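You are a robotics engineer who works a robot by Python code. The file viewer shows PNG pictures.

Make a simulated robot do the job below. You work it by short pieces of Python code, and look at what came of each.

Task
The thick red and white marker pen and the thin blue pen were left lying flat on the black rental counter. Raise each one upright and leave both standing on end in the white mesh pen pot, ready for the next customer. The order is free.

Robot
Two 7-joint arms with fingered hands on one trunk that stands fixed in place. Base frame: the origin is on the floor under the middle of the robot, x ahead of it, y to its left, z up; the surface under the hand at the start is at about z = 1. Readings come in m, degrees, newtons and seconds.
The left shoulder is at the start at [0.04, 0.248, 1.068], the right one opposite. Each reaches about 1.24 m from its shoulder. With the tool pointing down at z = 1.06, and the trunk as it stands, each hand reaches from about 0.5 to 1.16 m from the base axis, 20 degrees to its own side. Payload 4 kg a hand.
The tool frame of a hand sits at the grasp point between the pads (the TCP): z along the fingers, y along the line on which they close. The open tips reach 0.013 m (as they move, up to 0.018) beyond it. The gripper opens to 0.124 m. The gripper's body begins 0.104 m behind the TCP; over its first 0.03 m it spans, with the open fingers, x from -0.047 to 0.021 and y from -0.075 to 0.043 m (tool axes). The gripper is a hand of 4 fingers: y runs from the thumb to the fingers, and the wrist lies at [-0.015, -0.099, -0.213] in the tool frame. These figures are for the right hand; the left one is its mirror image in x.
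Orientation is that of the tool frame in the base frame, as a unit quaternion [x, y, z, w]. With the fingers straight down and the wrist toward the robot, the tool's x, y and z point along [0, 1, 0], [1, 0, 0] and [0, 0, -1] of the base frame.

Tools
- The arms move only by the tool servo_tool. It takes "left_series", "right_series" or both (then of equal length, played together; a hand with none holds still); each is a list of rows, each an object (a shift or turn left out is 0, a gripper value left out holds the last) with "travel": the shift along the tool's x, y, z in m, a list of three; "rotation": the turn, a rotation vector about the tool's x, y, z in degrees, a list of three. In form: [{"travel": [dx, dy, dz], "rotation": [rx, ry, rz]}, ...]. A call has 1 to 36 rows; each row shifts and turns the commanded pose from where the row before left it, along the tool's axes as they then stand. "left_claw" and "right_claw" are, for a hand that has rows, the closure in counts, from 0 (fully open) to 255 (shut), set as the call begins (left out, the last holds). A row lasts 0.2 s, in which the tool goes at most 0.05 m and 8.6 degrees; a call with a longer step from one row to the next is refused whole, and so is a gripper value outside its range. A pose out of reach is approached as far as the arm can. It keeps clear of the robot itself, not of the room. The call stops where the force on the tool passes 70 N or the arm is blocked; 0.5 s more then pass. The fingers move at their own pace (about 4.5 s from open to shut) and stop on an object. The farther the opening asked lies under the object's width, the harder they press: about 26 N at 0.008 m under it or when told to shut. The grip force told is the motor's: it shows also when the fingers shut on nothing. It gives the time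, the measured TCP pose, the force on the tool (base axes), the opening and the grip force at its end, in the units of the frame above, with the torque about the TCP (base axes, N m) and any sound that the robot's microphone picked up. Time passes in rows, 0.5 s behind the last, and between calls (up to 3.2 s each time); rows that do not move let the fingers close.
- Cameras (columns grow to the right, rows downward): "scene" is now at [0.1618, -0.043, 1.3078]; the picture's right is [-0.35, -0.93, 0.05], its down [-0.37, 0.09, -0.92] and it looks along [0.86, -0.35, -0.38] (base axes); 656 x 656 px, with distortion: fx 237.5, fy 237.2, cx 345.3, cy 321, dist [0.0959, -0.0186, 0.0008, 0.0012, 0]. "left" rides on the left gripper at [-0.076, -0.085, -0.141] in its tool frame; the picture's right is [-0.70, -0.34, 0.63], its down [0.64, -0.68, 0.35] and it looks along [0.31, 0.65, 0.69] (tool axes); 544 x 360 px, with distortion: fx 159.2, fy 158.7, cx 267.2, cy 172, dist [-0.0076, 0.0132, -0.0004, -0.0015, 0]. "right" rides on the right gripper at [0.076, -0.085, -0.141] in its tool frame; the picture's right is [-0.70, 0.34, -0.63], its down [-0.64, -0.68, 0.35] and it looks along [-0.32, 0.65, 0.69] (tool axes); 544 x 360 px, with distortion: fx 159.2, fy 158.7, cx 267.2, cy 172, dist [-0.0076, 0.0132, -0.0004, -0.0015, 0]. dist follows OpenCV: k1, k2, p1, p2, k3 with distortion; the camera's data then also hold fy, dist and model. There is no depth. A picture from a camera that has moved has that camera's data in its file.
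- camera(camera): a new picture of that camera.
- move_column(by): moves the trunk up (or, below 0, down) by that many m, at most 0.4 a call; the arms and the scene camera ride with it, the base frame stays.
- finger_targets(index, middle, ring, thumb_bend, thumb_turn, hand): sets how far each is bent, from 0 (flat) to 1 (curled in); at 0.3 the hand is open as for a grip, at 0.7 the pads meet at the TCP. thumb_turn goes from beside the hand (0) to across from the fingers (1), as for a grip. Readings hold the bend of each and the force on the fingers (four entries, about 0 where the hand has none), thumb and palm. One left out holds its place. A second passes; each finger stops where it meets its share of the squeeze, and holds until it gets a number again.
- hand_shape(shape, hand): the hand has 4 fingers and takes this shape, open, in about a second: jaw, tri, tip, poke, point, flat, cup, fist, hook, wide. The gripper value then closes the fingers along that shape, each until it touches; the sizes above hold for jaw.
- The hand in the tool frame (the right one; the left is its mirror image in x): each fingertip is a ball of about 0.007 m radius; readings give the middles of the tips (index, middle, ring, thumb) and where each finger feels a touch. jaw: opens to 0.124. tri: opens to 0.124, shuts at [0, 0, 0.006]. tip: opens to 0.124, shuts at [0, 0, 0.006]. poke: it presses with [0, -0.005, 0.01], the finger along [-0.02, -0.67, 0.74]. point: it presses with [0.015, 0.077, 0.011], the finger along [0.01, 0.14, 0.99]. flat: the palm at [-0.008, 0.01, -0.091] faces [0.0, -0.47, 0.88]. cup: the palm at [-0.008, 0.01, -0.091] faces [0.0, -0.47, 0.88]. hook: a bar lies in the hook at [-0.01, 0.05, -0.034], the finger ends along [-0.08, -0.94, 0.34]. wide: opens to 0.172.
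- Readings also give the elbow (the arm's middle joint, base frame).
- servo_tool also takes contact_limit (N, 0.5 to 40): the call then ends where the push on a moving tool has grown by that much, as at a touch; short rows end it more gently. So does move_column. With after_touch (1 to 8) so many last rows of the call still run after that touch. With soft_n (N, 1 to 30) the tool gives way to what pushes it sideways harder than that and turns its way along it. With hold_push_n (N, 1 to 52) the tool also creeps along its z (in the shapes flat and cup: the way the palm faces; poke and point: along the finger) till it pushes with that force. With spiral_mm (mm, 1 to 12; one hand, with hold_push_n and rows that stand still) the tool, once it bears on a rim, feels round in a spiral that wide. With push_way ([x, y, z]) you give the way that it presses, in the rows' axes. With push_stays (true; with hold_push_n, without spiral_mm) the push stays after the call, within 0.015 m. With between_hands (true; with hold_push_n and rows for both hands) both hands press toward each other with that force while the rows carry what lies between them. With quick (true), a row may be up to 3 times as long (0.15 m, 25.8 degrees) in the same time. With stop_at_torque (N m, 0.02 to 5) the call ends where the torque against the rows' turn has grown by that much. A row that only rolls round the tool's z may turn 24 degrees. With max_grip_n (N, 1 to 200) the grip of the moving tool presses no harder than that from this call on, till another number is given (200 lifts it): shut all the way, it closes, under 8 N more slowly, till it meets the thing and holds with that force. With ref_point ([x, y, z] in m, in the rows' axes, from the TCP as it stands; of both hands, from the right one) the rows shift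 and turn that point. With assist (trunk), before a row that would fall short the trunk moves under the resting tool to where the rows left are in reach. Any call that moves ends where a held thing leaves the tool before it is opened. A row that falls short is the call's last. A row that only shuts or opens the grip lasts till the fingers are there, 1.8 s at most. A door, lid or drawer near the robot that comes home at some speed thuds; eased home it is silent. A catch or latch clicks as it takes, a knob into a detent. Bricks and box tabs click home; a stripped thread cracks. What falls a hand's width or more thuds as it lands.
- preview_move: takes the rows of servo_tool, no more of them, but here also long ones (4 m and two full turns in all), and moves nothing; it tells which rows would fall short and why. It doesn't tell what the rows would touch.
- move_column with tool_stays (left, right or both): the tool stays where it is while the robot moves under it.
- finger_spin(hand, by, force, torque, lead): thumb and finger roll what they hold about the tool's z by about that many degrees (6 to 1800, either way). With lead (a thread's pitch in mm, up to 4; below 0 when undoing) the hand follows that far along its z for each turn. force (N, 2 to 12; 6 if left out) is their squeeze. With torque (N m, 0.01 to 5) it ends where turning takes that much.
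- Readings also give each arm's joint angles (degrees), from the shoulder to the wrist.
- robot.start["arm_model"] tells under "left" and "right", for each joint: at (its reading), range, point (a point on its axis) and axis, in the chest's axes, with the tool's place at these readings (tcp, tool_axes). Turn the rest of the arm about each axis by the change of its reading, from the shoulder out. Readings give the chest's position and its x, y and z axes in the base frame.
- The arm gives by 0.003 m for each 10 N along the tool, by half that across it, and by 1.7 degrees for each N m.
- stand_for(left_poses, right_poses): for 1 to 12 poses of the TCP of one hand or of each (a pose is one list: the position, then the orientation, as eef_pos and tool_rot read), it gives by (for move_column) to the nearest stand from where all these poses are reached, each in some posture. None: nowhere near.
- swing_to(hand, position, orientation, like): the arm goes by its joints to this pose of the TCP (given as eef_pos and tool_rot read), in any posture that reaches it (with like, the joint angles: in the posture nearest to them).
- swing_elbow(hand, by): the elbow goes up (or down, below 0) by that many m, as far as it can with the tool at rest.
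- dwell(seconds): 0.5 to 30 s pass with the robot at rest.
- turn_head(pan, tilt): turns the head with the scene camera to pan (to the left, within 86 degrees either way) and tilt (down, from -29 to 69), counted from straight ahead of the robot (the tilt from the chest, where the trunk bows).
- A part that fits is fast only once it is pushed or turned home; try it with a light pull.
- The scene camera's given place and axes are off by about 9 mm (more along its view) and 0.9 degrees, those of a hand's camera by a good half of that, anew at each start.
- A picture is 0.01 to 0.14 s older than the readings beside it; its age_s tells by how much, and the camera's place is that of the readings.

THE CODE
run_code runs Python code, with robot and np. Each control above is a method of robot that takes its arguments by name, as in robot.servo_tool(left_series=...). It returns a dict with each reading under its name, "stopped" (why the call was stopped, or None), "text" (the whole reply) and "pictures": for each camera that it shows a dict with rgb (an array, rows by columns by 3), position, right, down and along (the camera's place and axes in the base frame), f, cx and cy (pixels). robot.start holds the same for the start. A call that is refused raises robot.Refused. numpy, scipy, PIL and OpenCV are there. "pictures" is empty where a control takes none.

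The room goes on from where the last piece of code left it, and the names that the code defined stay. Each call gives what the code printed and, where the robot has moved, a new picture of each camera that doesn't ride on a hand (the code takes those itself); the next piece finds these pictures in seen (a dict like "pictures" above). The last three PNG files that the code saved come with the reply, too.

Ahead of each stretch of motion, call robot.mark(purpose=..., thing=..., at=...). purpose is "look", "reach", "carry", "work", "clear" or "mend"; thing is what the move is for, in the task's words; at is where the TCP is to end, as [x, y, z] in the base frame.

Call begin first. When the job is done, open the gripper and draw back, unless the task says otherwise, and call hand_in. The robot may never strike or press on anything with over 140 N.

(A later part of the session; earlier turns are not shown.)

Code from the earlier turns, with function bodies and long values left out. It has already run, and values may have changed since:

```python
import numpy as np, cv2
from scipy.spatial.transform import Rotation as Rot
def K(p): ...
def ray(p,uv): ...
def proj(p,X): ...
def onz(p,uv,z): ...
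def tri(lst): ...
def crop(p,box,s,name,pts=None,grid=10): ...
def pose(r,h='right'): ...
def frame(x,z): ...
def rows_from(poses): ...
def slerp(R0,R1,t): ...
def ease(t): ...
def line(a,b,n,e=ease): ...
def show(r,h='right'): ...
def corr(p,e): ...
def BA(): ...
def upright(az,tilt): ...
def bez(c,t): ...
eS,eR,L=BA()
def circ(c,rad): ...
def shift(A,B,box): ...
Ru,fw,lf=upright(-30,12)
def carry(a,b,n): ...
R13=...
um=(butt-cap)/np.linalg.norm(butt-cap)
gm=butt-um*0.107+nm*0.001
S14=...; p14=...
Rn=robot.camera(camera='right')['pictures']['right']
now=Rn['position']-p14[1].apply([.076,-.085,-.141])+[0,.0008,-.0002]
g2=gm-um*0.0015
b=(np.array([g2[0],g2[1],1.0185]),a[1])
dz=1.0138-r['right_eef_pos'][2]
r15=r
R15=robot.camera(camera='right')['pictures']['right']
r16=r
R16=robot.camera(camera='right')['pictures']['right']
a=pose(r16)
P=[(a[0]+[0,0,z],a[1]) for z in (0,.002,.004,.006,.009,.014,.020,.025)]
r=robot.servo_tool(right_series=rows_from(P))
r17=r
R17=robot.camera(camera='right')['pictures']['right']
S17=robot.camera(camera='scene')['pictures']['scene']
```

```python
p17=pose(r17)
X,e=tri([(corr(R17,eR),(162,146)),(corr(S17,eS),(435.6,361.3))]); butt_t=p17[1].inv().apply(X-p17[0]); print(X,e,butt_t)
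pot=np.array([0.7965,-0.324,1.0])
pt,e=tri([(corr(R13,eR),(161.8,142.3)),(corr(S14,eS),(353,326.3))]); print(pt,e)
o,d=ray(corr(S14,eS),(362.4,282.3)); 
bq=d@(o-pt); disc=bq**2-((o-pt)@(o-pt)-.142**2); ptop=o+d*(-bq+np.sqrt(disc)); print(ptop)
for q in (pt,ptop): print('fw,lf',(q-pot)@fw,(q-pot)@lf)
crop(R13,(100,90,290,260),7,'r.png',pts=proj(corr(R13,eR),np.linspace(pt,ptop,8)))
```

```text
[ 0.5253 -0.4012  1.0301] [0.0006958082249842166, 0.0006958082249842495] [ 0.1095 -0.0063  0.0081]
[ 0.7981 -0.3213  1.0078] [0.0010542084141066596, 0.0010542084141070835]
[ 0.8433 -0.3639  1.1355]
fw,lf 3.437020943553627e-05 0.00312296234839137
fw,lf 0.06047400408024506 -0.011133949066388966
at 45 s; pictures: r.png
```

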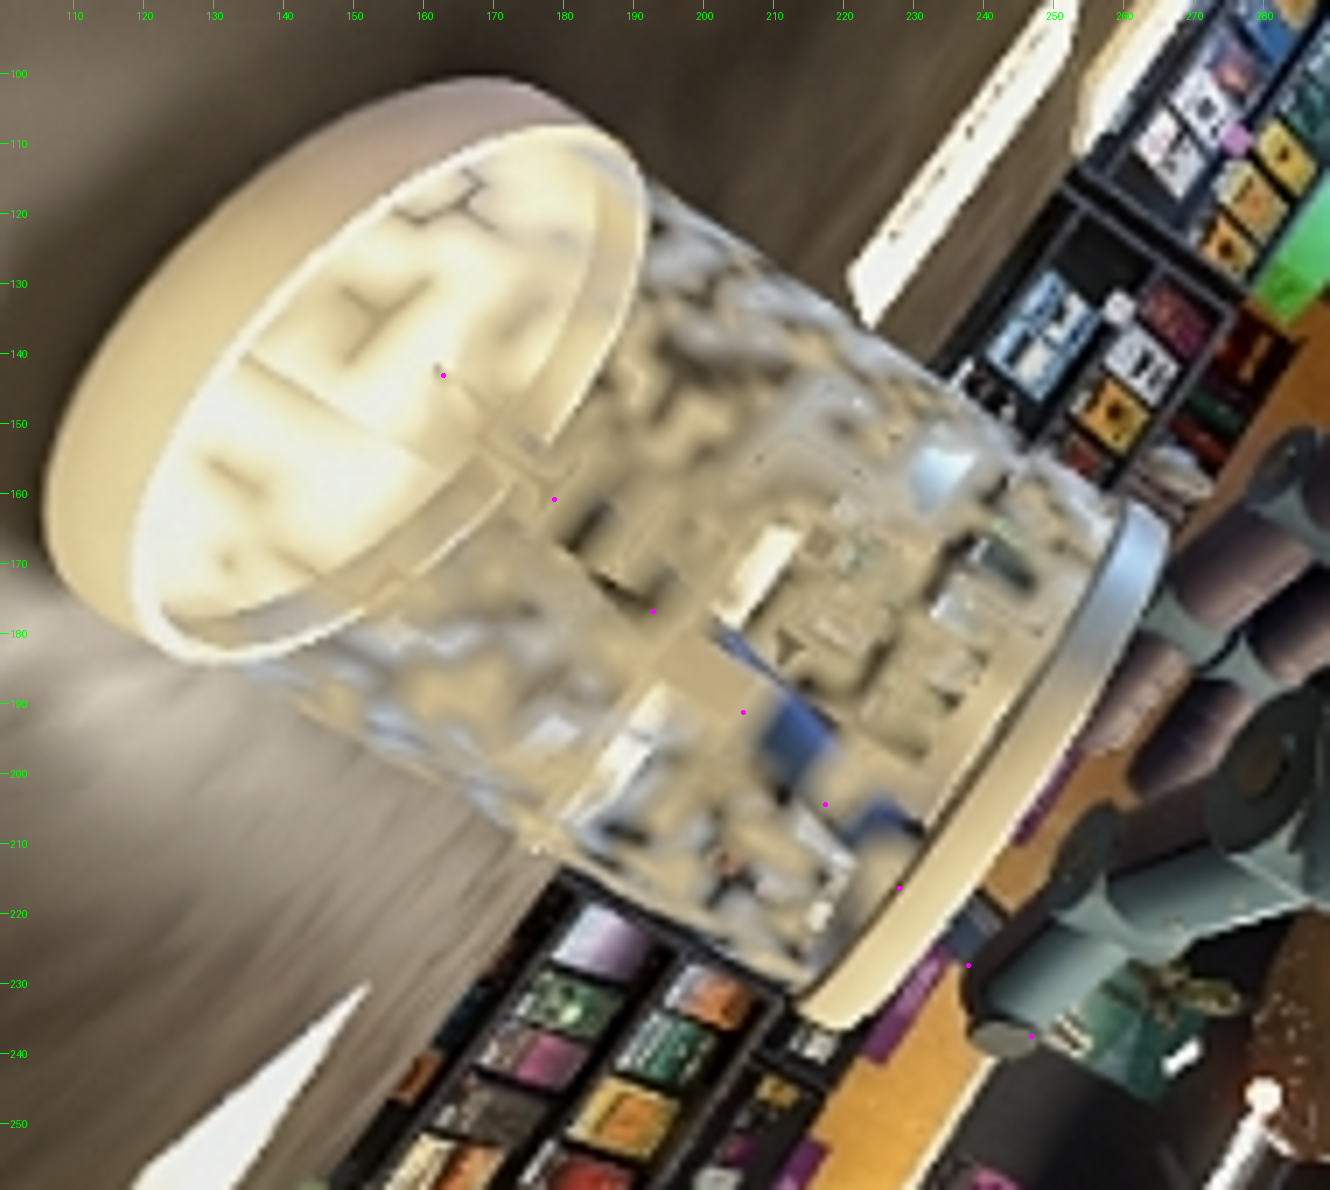

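```python
butt_t=np.array([0.1095,-0.0055,0.008]); ax=butt_t-[0,-.0015,.007]; ax/=np.linalg.norm(ax)
Ralign=Rot.align_vectors([[1,0,0]],[ax])[0]
Ru2=upright(-28,3)[0]*Ralign
spot=pot+fw*-0.017+lf*0.006
tgt=spot+[0,0,0.125]-Ru2.apply(butt_t)
P=carry(p17,(tgt,Ru2),24)
for p,R in P[::2]:
    q=p+R.apply(butt_t); print(p,q,np.linalg.norm(q[:2]-pot[:2]).round(3),p+R.apply([-.015,-.099,-.213]),p+R.apply([.095,-.085,-.15]))
rows=rows_from(P)
pv=robot.preview_move(right_series=rows_from(P+[(np.array([tgt[0],tgt[1],1.118]),Ru2)]))['text'];print(pv)
o,d=ray(corr(S14,eS),(387,335)); t=((np.array([.63,-.325])-o[:2])@d[:2])/(d[:2]@d[:2]); print('cam low at 12deg',o+t*d)
if pv.startswith('every row'):
    robot.mark(purpose='carry',thing='thick red and white marker pen',at=[float(tgt[0]),float(tgt[1]),1.119])
    r=robot.servo_tool(right_series=rows); show(r); r18=r
    R18=robot.camera(camera='right')['pictures']['right']; S18=robot.camera(camera='scene')['pictures']['scene']
    p18=pose(r18)
    crop(R18,(0,0,300,260),5,'r.png',pts=proj(corr(R18,eR),np.vstack([circ([pot[0],pot[1],1.0987],.0375),p18[0]+p18[1].apply(butt_t),ptop])))
    crop(S18,(300,200,440,350),8,'s.png')
```

```text
[ 0.6261 -0.4447  1.0372] [ 0.5257 -0.4005  1.03  ] 0.281 [ 0.6099 -0.5081  1.2633] [ 0.5139 -0.4544  1.1987]
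[ 0.6262 -0.4446  1.046 ] [ 0.5258 -0.4004  1.0387] 0.281 [ 0.6099 -0.508   1.2721] [ 0.514  -0.4543  1.2074]
[ 0.6272 -0.4437  1.0693] [ 0.5271 -0.3999  1.0571] 0.28 [ 0.6017 -0.5034  1.2955] [ 0.5084 -0.451   1.226 ]
[ 0.6311 -0.4404  1.1018] [ 0.5327 -0.398   1.0771] 0.274 [ 0.5816 -0.4906  1.3263] [ 0.4961 -0.4421  1.2451]
[ 0.6395 -0.4332  1.1379] [ 0.546  -0.3938  1.0955] 0.26 [ 0.5556 -0.4701  1.3547] [ 0.4837 -0.4279  1.2582]
[ 0.6534 -0.4212  1.1726] [ 0.5695 -0.3868  1.1105] 0.236 [ 0.5301 -0.4435  1.3718] [ 0.4777 -0.4098  1.2606]
[ 0.6726 -0.4047  1.2017] [ 0.6031 -0.377   1.1211] 0.201 [ 0.5111 -0.4134  1.3727] [ 0.4825 -0.3898  1.2506]
[ 0.6958 -0.3847  1.2227] [ 0.6443 -0.365   1.1276] 0.158 [ 0.5027 -0.3829  1.3572] [ 0.4997 -0.3698  1.2304]
[ 0.7208 -0.3631  1.235 ] [ 0.6881 -0.3515  1.1307] 0.112 [ 0.5057 -0.3549  1.3302] [ 0.5267 -0.3513  1.2044]
[ 0.7449 -0.3424  1.2396] [ 0.729  -0.3377  1.1309] 0.069 [ 0.5175 -0.3313  1.2992] [ 0.558  -0.3352  1.1784]
[ 0.7653 -0.3248  1.2389] [ 0.7611 -0.3249  1.129 ] 0.035 [ 0.5328 -0.3131  1.2733] [ 0.586  -0.3218  1.1577]
[ 0.7793 -0.3128  1.2363] [ 0.7797 -0.3147  1.1264] 0.019 [ 0.5455 -0.3012  1.2607] [ 0.6035 -0.3117  1.1476]
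[ 0.7844 -0.3084  1.2349] [ 0.7848 -0.3103  1.125 ] 0.018 [ 0.5506 -0.2968  1.2594] [ 0.6086 -0.3072  1.1463]
every row is in reach
right fingertips at the last pose, as now bent (base frame): [[0.793, -0.3, 1.109], [0.794, -0.3, 1.127], [0.712, -0.277, 1.146], [0.782, -0.325, 1.117]]
cam low at 12deg [ 0.6234 -0.3353  1.0566]
stopped None t 49.8
  eef_pos [0.7841, -0.3074, 1.2343]
  tool_rot [0.189, 0.704, -0.152, 0.667]
  force [0.0, -1.0, 0.4]
  ft_torque [0.03, 0.02, 0.02]
  opening 0.0128
  grip_force 12.0
  bend [0.66, 0.67, 1.0, 0.65, 1.0]
  finger forces [4.8, 4.6, 0.1, 0.1, 8.4, 0.0]
  fingertips [[0.0087, 0.0117, 0.0046], [-0.0083, 0.0123, 0.0056], [-0.0238, -0.0066, -0.0788], [0.0, -0.0162, 0.0064]]
  joint angles [-21.4, 126.9, 42.6, 123.1, 20.1, -44.2, 18.8]
  elbow [0.2264, -0.647, 1.3445]
right_shape: tri
right_touch: [[0.0091, 0.0072, 0.0052], [-0.0094, 0.0061, 0.0063], -, [0.0, -0.0095, 0.0071]]
right joints allow a turn about the tool's z of: [110.0, -160.0]
trunk travel left (down, up): [-0.231, 0.247]
chest position: [0.0063, -0.004, 1.07]
at 50 s; pictures: scene, r.png, s.png
```

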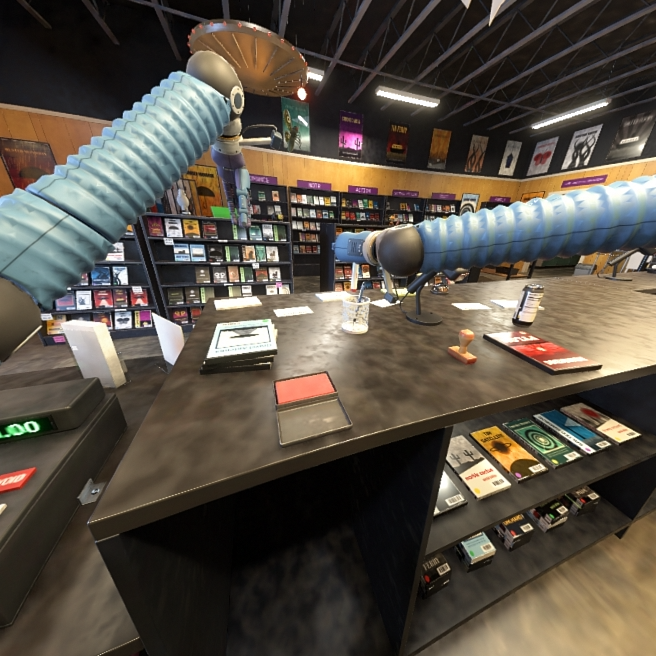

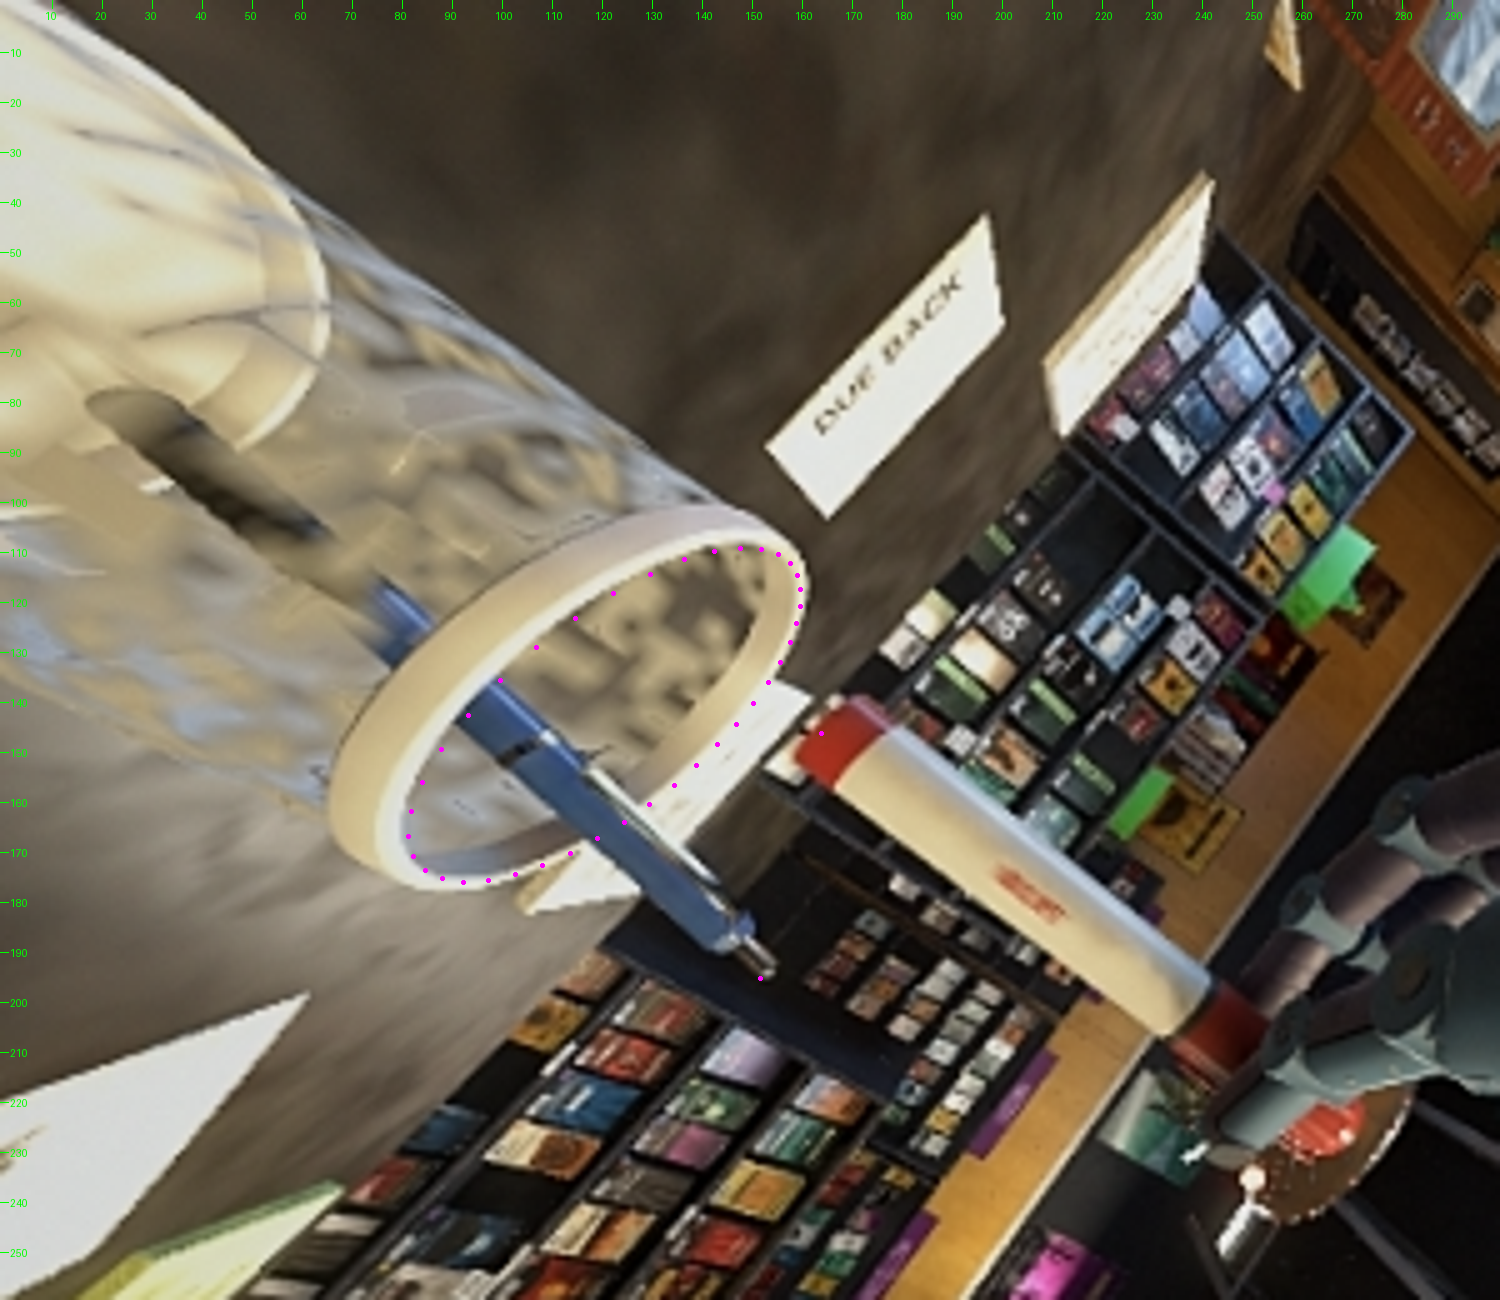

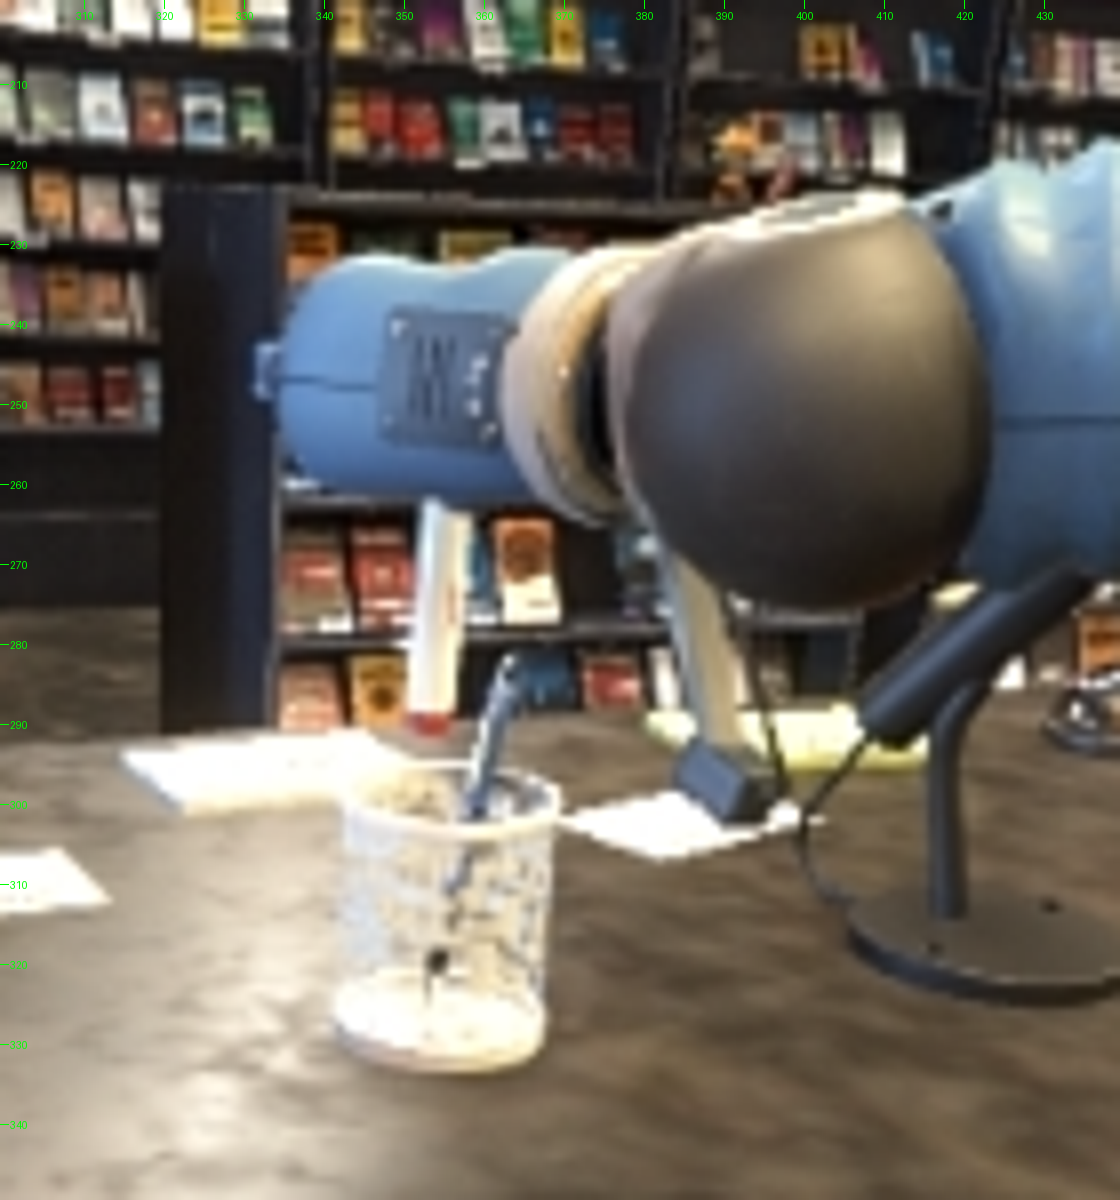

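```python
a=p18; b=(np.array([tgt[0],tgt[1],1.120]),a[1])
r=robot.servo_tool(right_series=rows_from(line(a,b,12))); show(r); r19=r
R19=robot.camera(camera='right')['pictures']['right']
crop(R19,(90,80,310,270),5,'r0.png')
if r['stopped'] is None and np.linalg.norm(r['right_force'])<2.5:
    robot.mark(purpose='clear',thing='thick red and white marker pen',at=[0.68,-0.29,1.22])
    r=robot.servo_tool(right_series=[{'travel':[0,0,0]}],right_claw=160); show(r); r20=r
    R20=robot.camera(camera='right')['pictures']['right']
    crop(R20,(90,80,310,270),5,'r.png')
crop(robot.camera(camera='scene')['pictures']['scene'],(320,260,420,360),10,'s.png')
```

```text
stopped None t 52.5
  eef_pos [0.7838, -0.31, 1.1201]
  tool_rot [0.189, 0.704, -0.152, 0.667]
  force [0.2, -1.3, 0.4]
  ft_torque [-0.03, -0.01, 0.03]
  opening 0.0116
  grip_force 12.1
  bend [0.66, 0.66, 1.0, 0.65, 1.0]
  finger forces [5.0, 5.0, 0.0, 0.0, 9.1, 0.1]
  fingertips [[0.0087, 0.0117, 0.0046], [-0.0088, 0.0136, 0.0048], [-0.0238, -0.0066, -0.0788], [-0.0012, -0.0151, 0.0076]]
  joint angles [-32.5, 124.2, 42.6, 127.2, 4.9, -50.2, 25.9]
  elbow [0.2641, -0.6642, 1.2843]
right_shape: tri
right_touch: [[0.0086, 0.0075, 0.0059], [-0.011, 0.0078, 0.0058], -, [-0.0001, -0.0092, 0.0068]]
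right joints allow a turn about the tool's z of: [100.0, -160.0]
trunk travel left (down, up): [-0.231, 0.247]
chest position: [0.0064, -0.0042, 1.07]
stopped None t 54.2
  eef_pos [0.7839, -0.3099, 1.1203]
  tool_rot [0.189, 0.705, -0.152, 0.667]
  force [-0.3, -0.1, -0.1]
  ft_torque [0.04, -0.02, 0.01]
  opening 0.0475
  grip_force 0.0
  bend [0.55, 0.55, 0.95, 0.54, 1.0]
  finger forces [0.1, 0.1, 0.0, 0.0, 0.0, 0.0]
  fingertips [[0.0091, 0.0305, 0.0051], [-0.0086, 0.0301, 0.0046], [-0.0243, -0.0109, -0.0671], [0.0001, -0.0307, 0.0061]]
  joint angles [-32.5, 124.2, 42.6, 127.1, 4.9, -50.1, 25.9]
  elbow [0.2641, -0.6642, 1.2843]
right_mean force: [-0.06, -0.04, -0.3]
right_shape: tri
right joints allow a turn about the tool's z of: [100.0, -160.0]
trunk travel left (down, up): [-0.231, 0.247]
chest position: [0.0064, -0.0042, 1.07]
at 54 s; pictures: scene, r0.png, r.png, s.png
```

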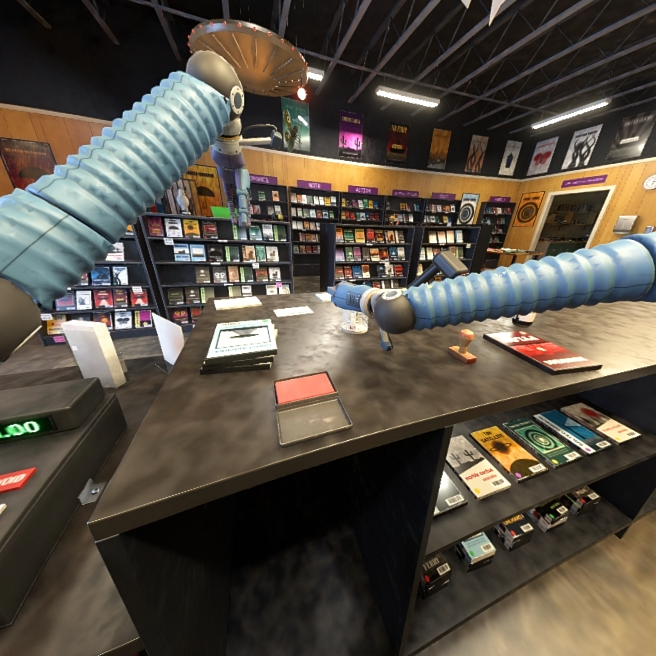

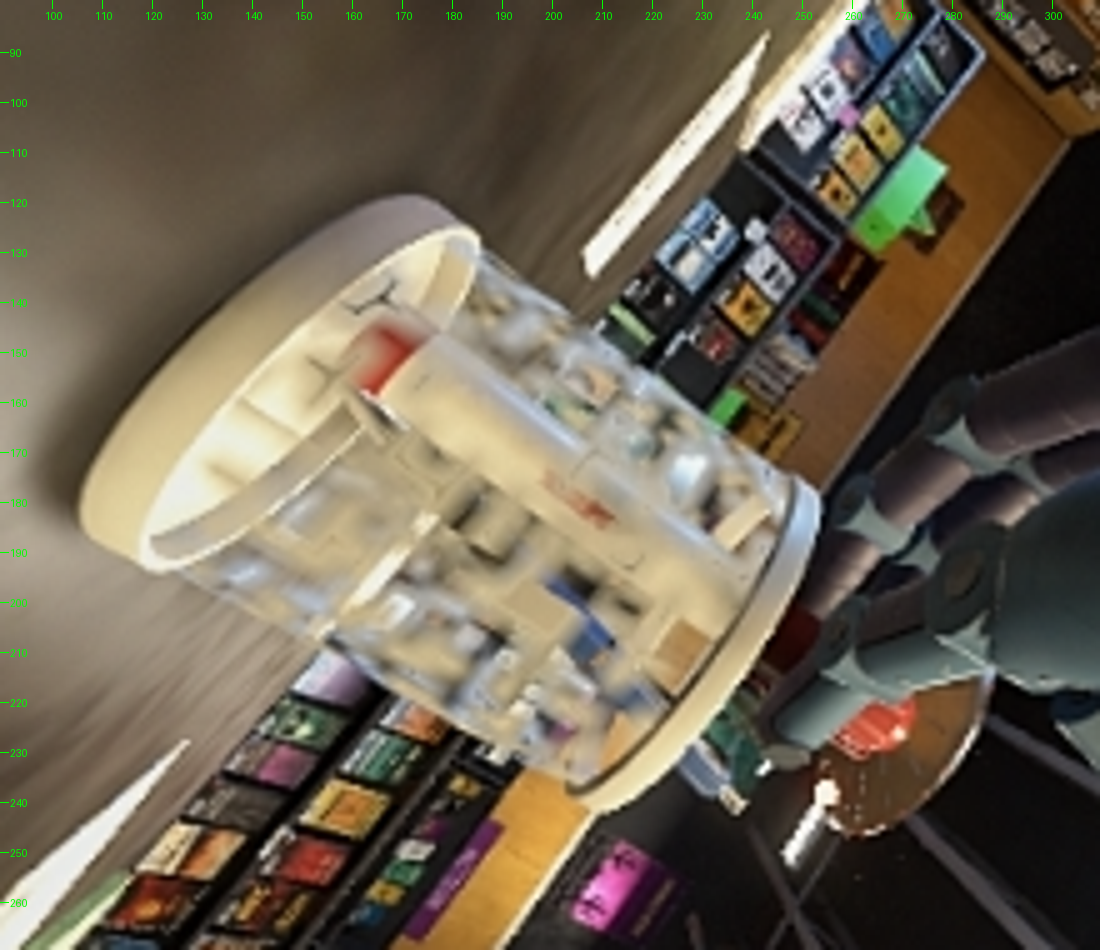

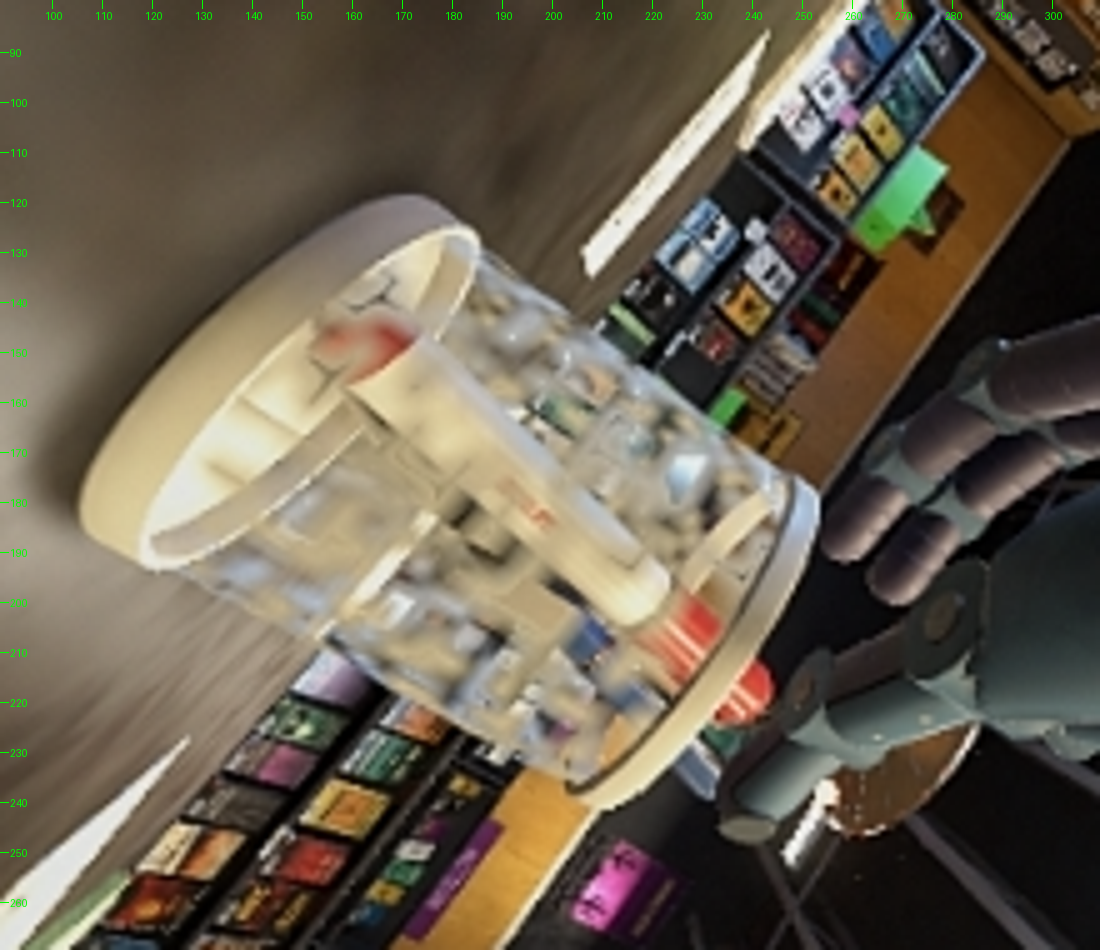

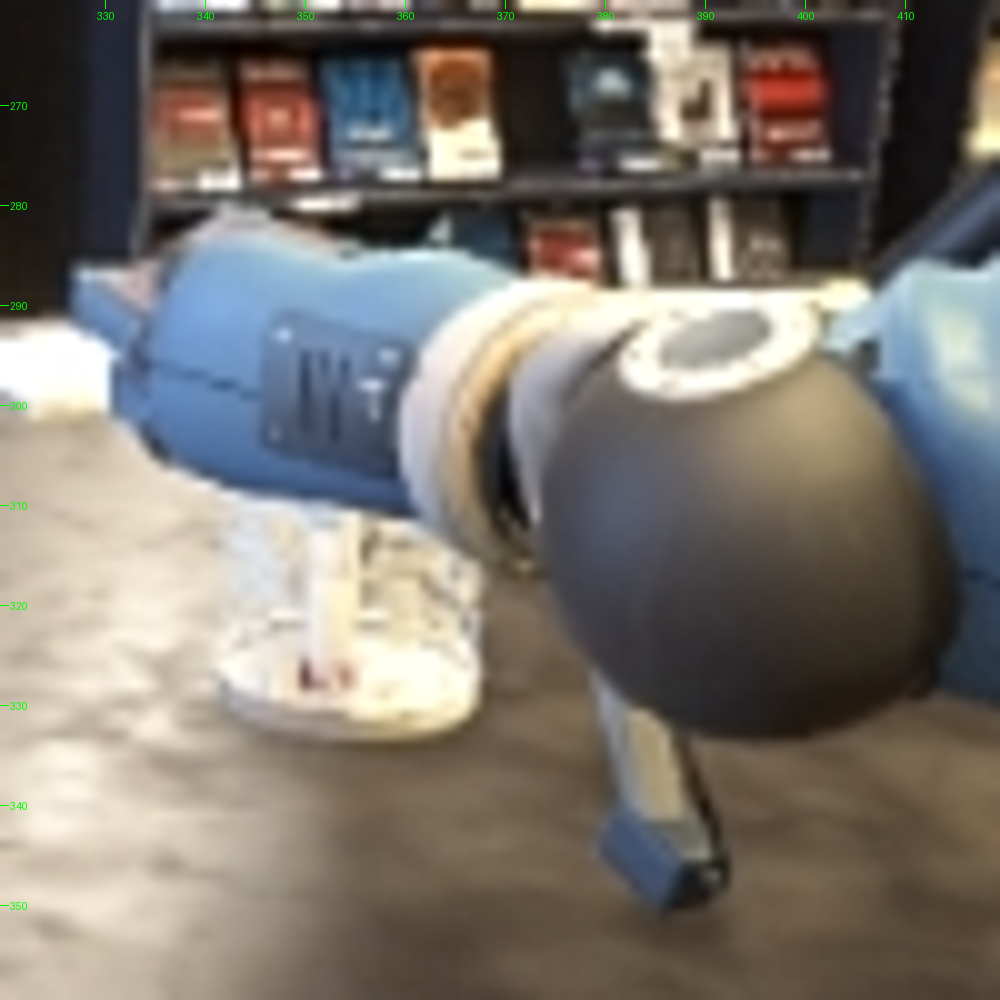

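```python
a=pose(r20); b=(np.array([0.69,-0.32,1.25]),a[1]*Rot.from_rotvec([0,18,0],degrees=True))
print(b[1].apply([0,0,1]))
rows=rows_from(line(a,b,12))
pv=robot.preview_move(right_series=rows)['text'];print(pv)
if pv.startswith('every row'):
    robot.mark(purpose='clear',thing='white mesh pen pot',at=[float(v) for v in b[0]])
    r=robot.servo_tool(right_series=rows,right_claw=0); show(r)
R21=robot.camera(camera='right')['pictures']['right']; S21=robot.camera(camera='scene')['pictures']['scene']
crop(R21,(40,100,260,290),5,'r.png')
crop(S21,(320,260,420,350),10,'s.png')
```

```text
[ 0.827  -0.4236 -0.3697]
every row is in reach
right fingertips at the last pose, as now bent (base frame): [[0.705, -0.292, 1.241], [0.711, -0.296, 1.258], [0.637, -0.304, 1.296], [0.681, -0.348, 1.246]]
stopped None t 57.1
  eef_pos [0.6901, -0.3187, 1.2506]
  tool_rot [0.209, 0.8, -0.122, 0.549]
  force [1.0, 0.1, 0.1]
  ft_torque [-0.02, 0.02, 0.03]
  opening 0.1215
  grip_force 0.0
  bend [0.3, 0.3, 0.95, 0.32, 0.98]
  finger forces [0.0, 0.0, 0.0, 0.0, 0.1, 0.1]
  fingertips [[0.0088, 0.0687, 0.0051], [-0.0083, 0.0687, 0.005], [-0.0243, -0.0109, -0.0671], [-0.0008, -0.069, 0.0016]]
  joint angles [-3.2, 125.0, 35.2, 127.3, 56.5, -38.7, 4.7]
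  elbow [0.1308, -0.6624, 1.3715]
right_shape: tri
right joints allow a turn about the tool's z of: [110.0, -190.0]
trunk travel left (down, up): [-0.231, 0.247]
chest position: [0.0078, -0.0027, 1.0707]
at 57 s; pictures: scene, r.png, s.png
```

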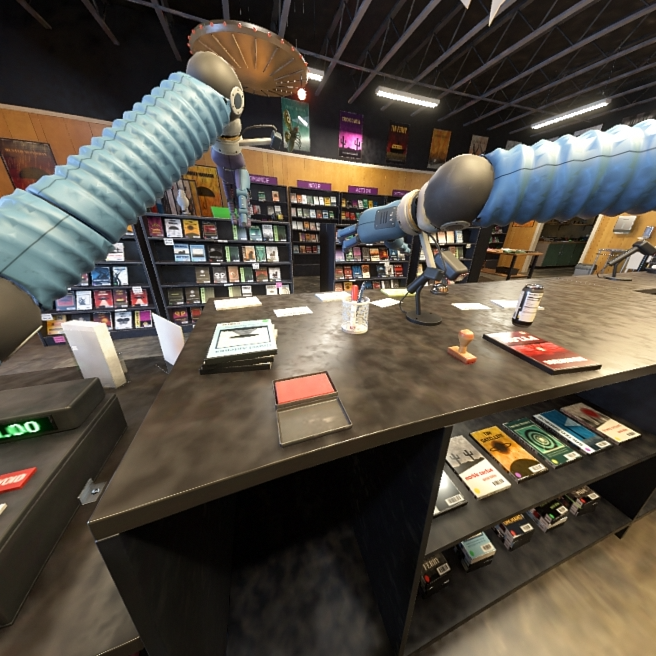

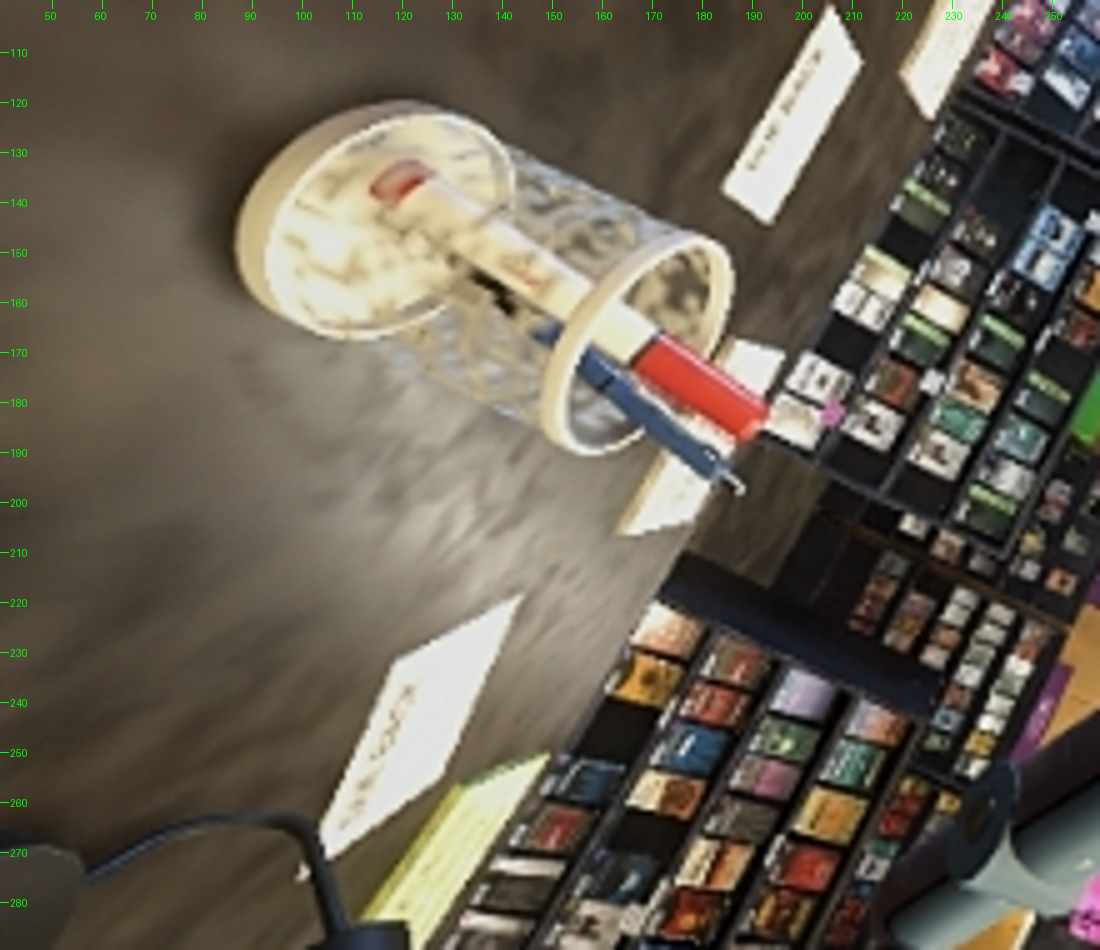

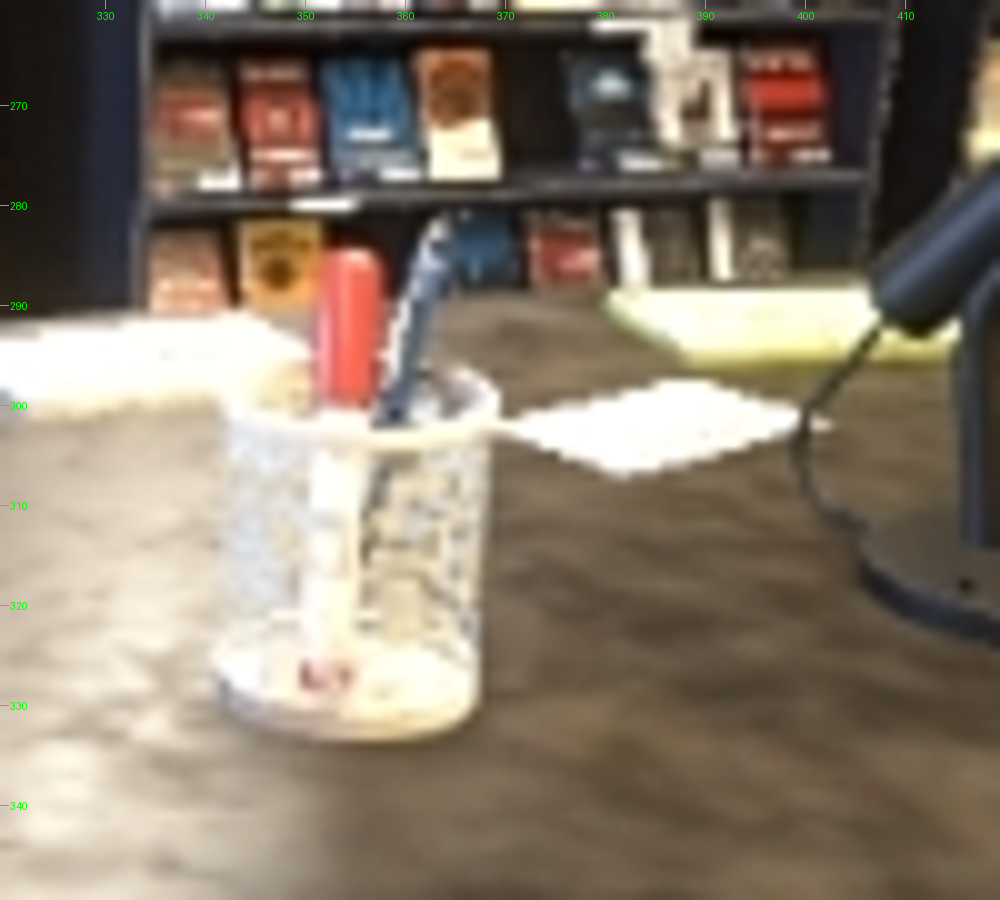

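Request:
hand_in()

```text
Handed in.
```

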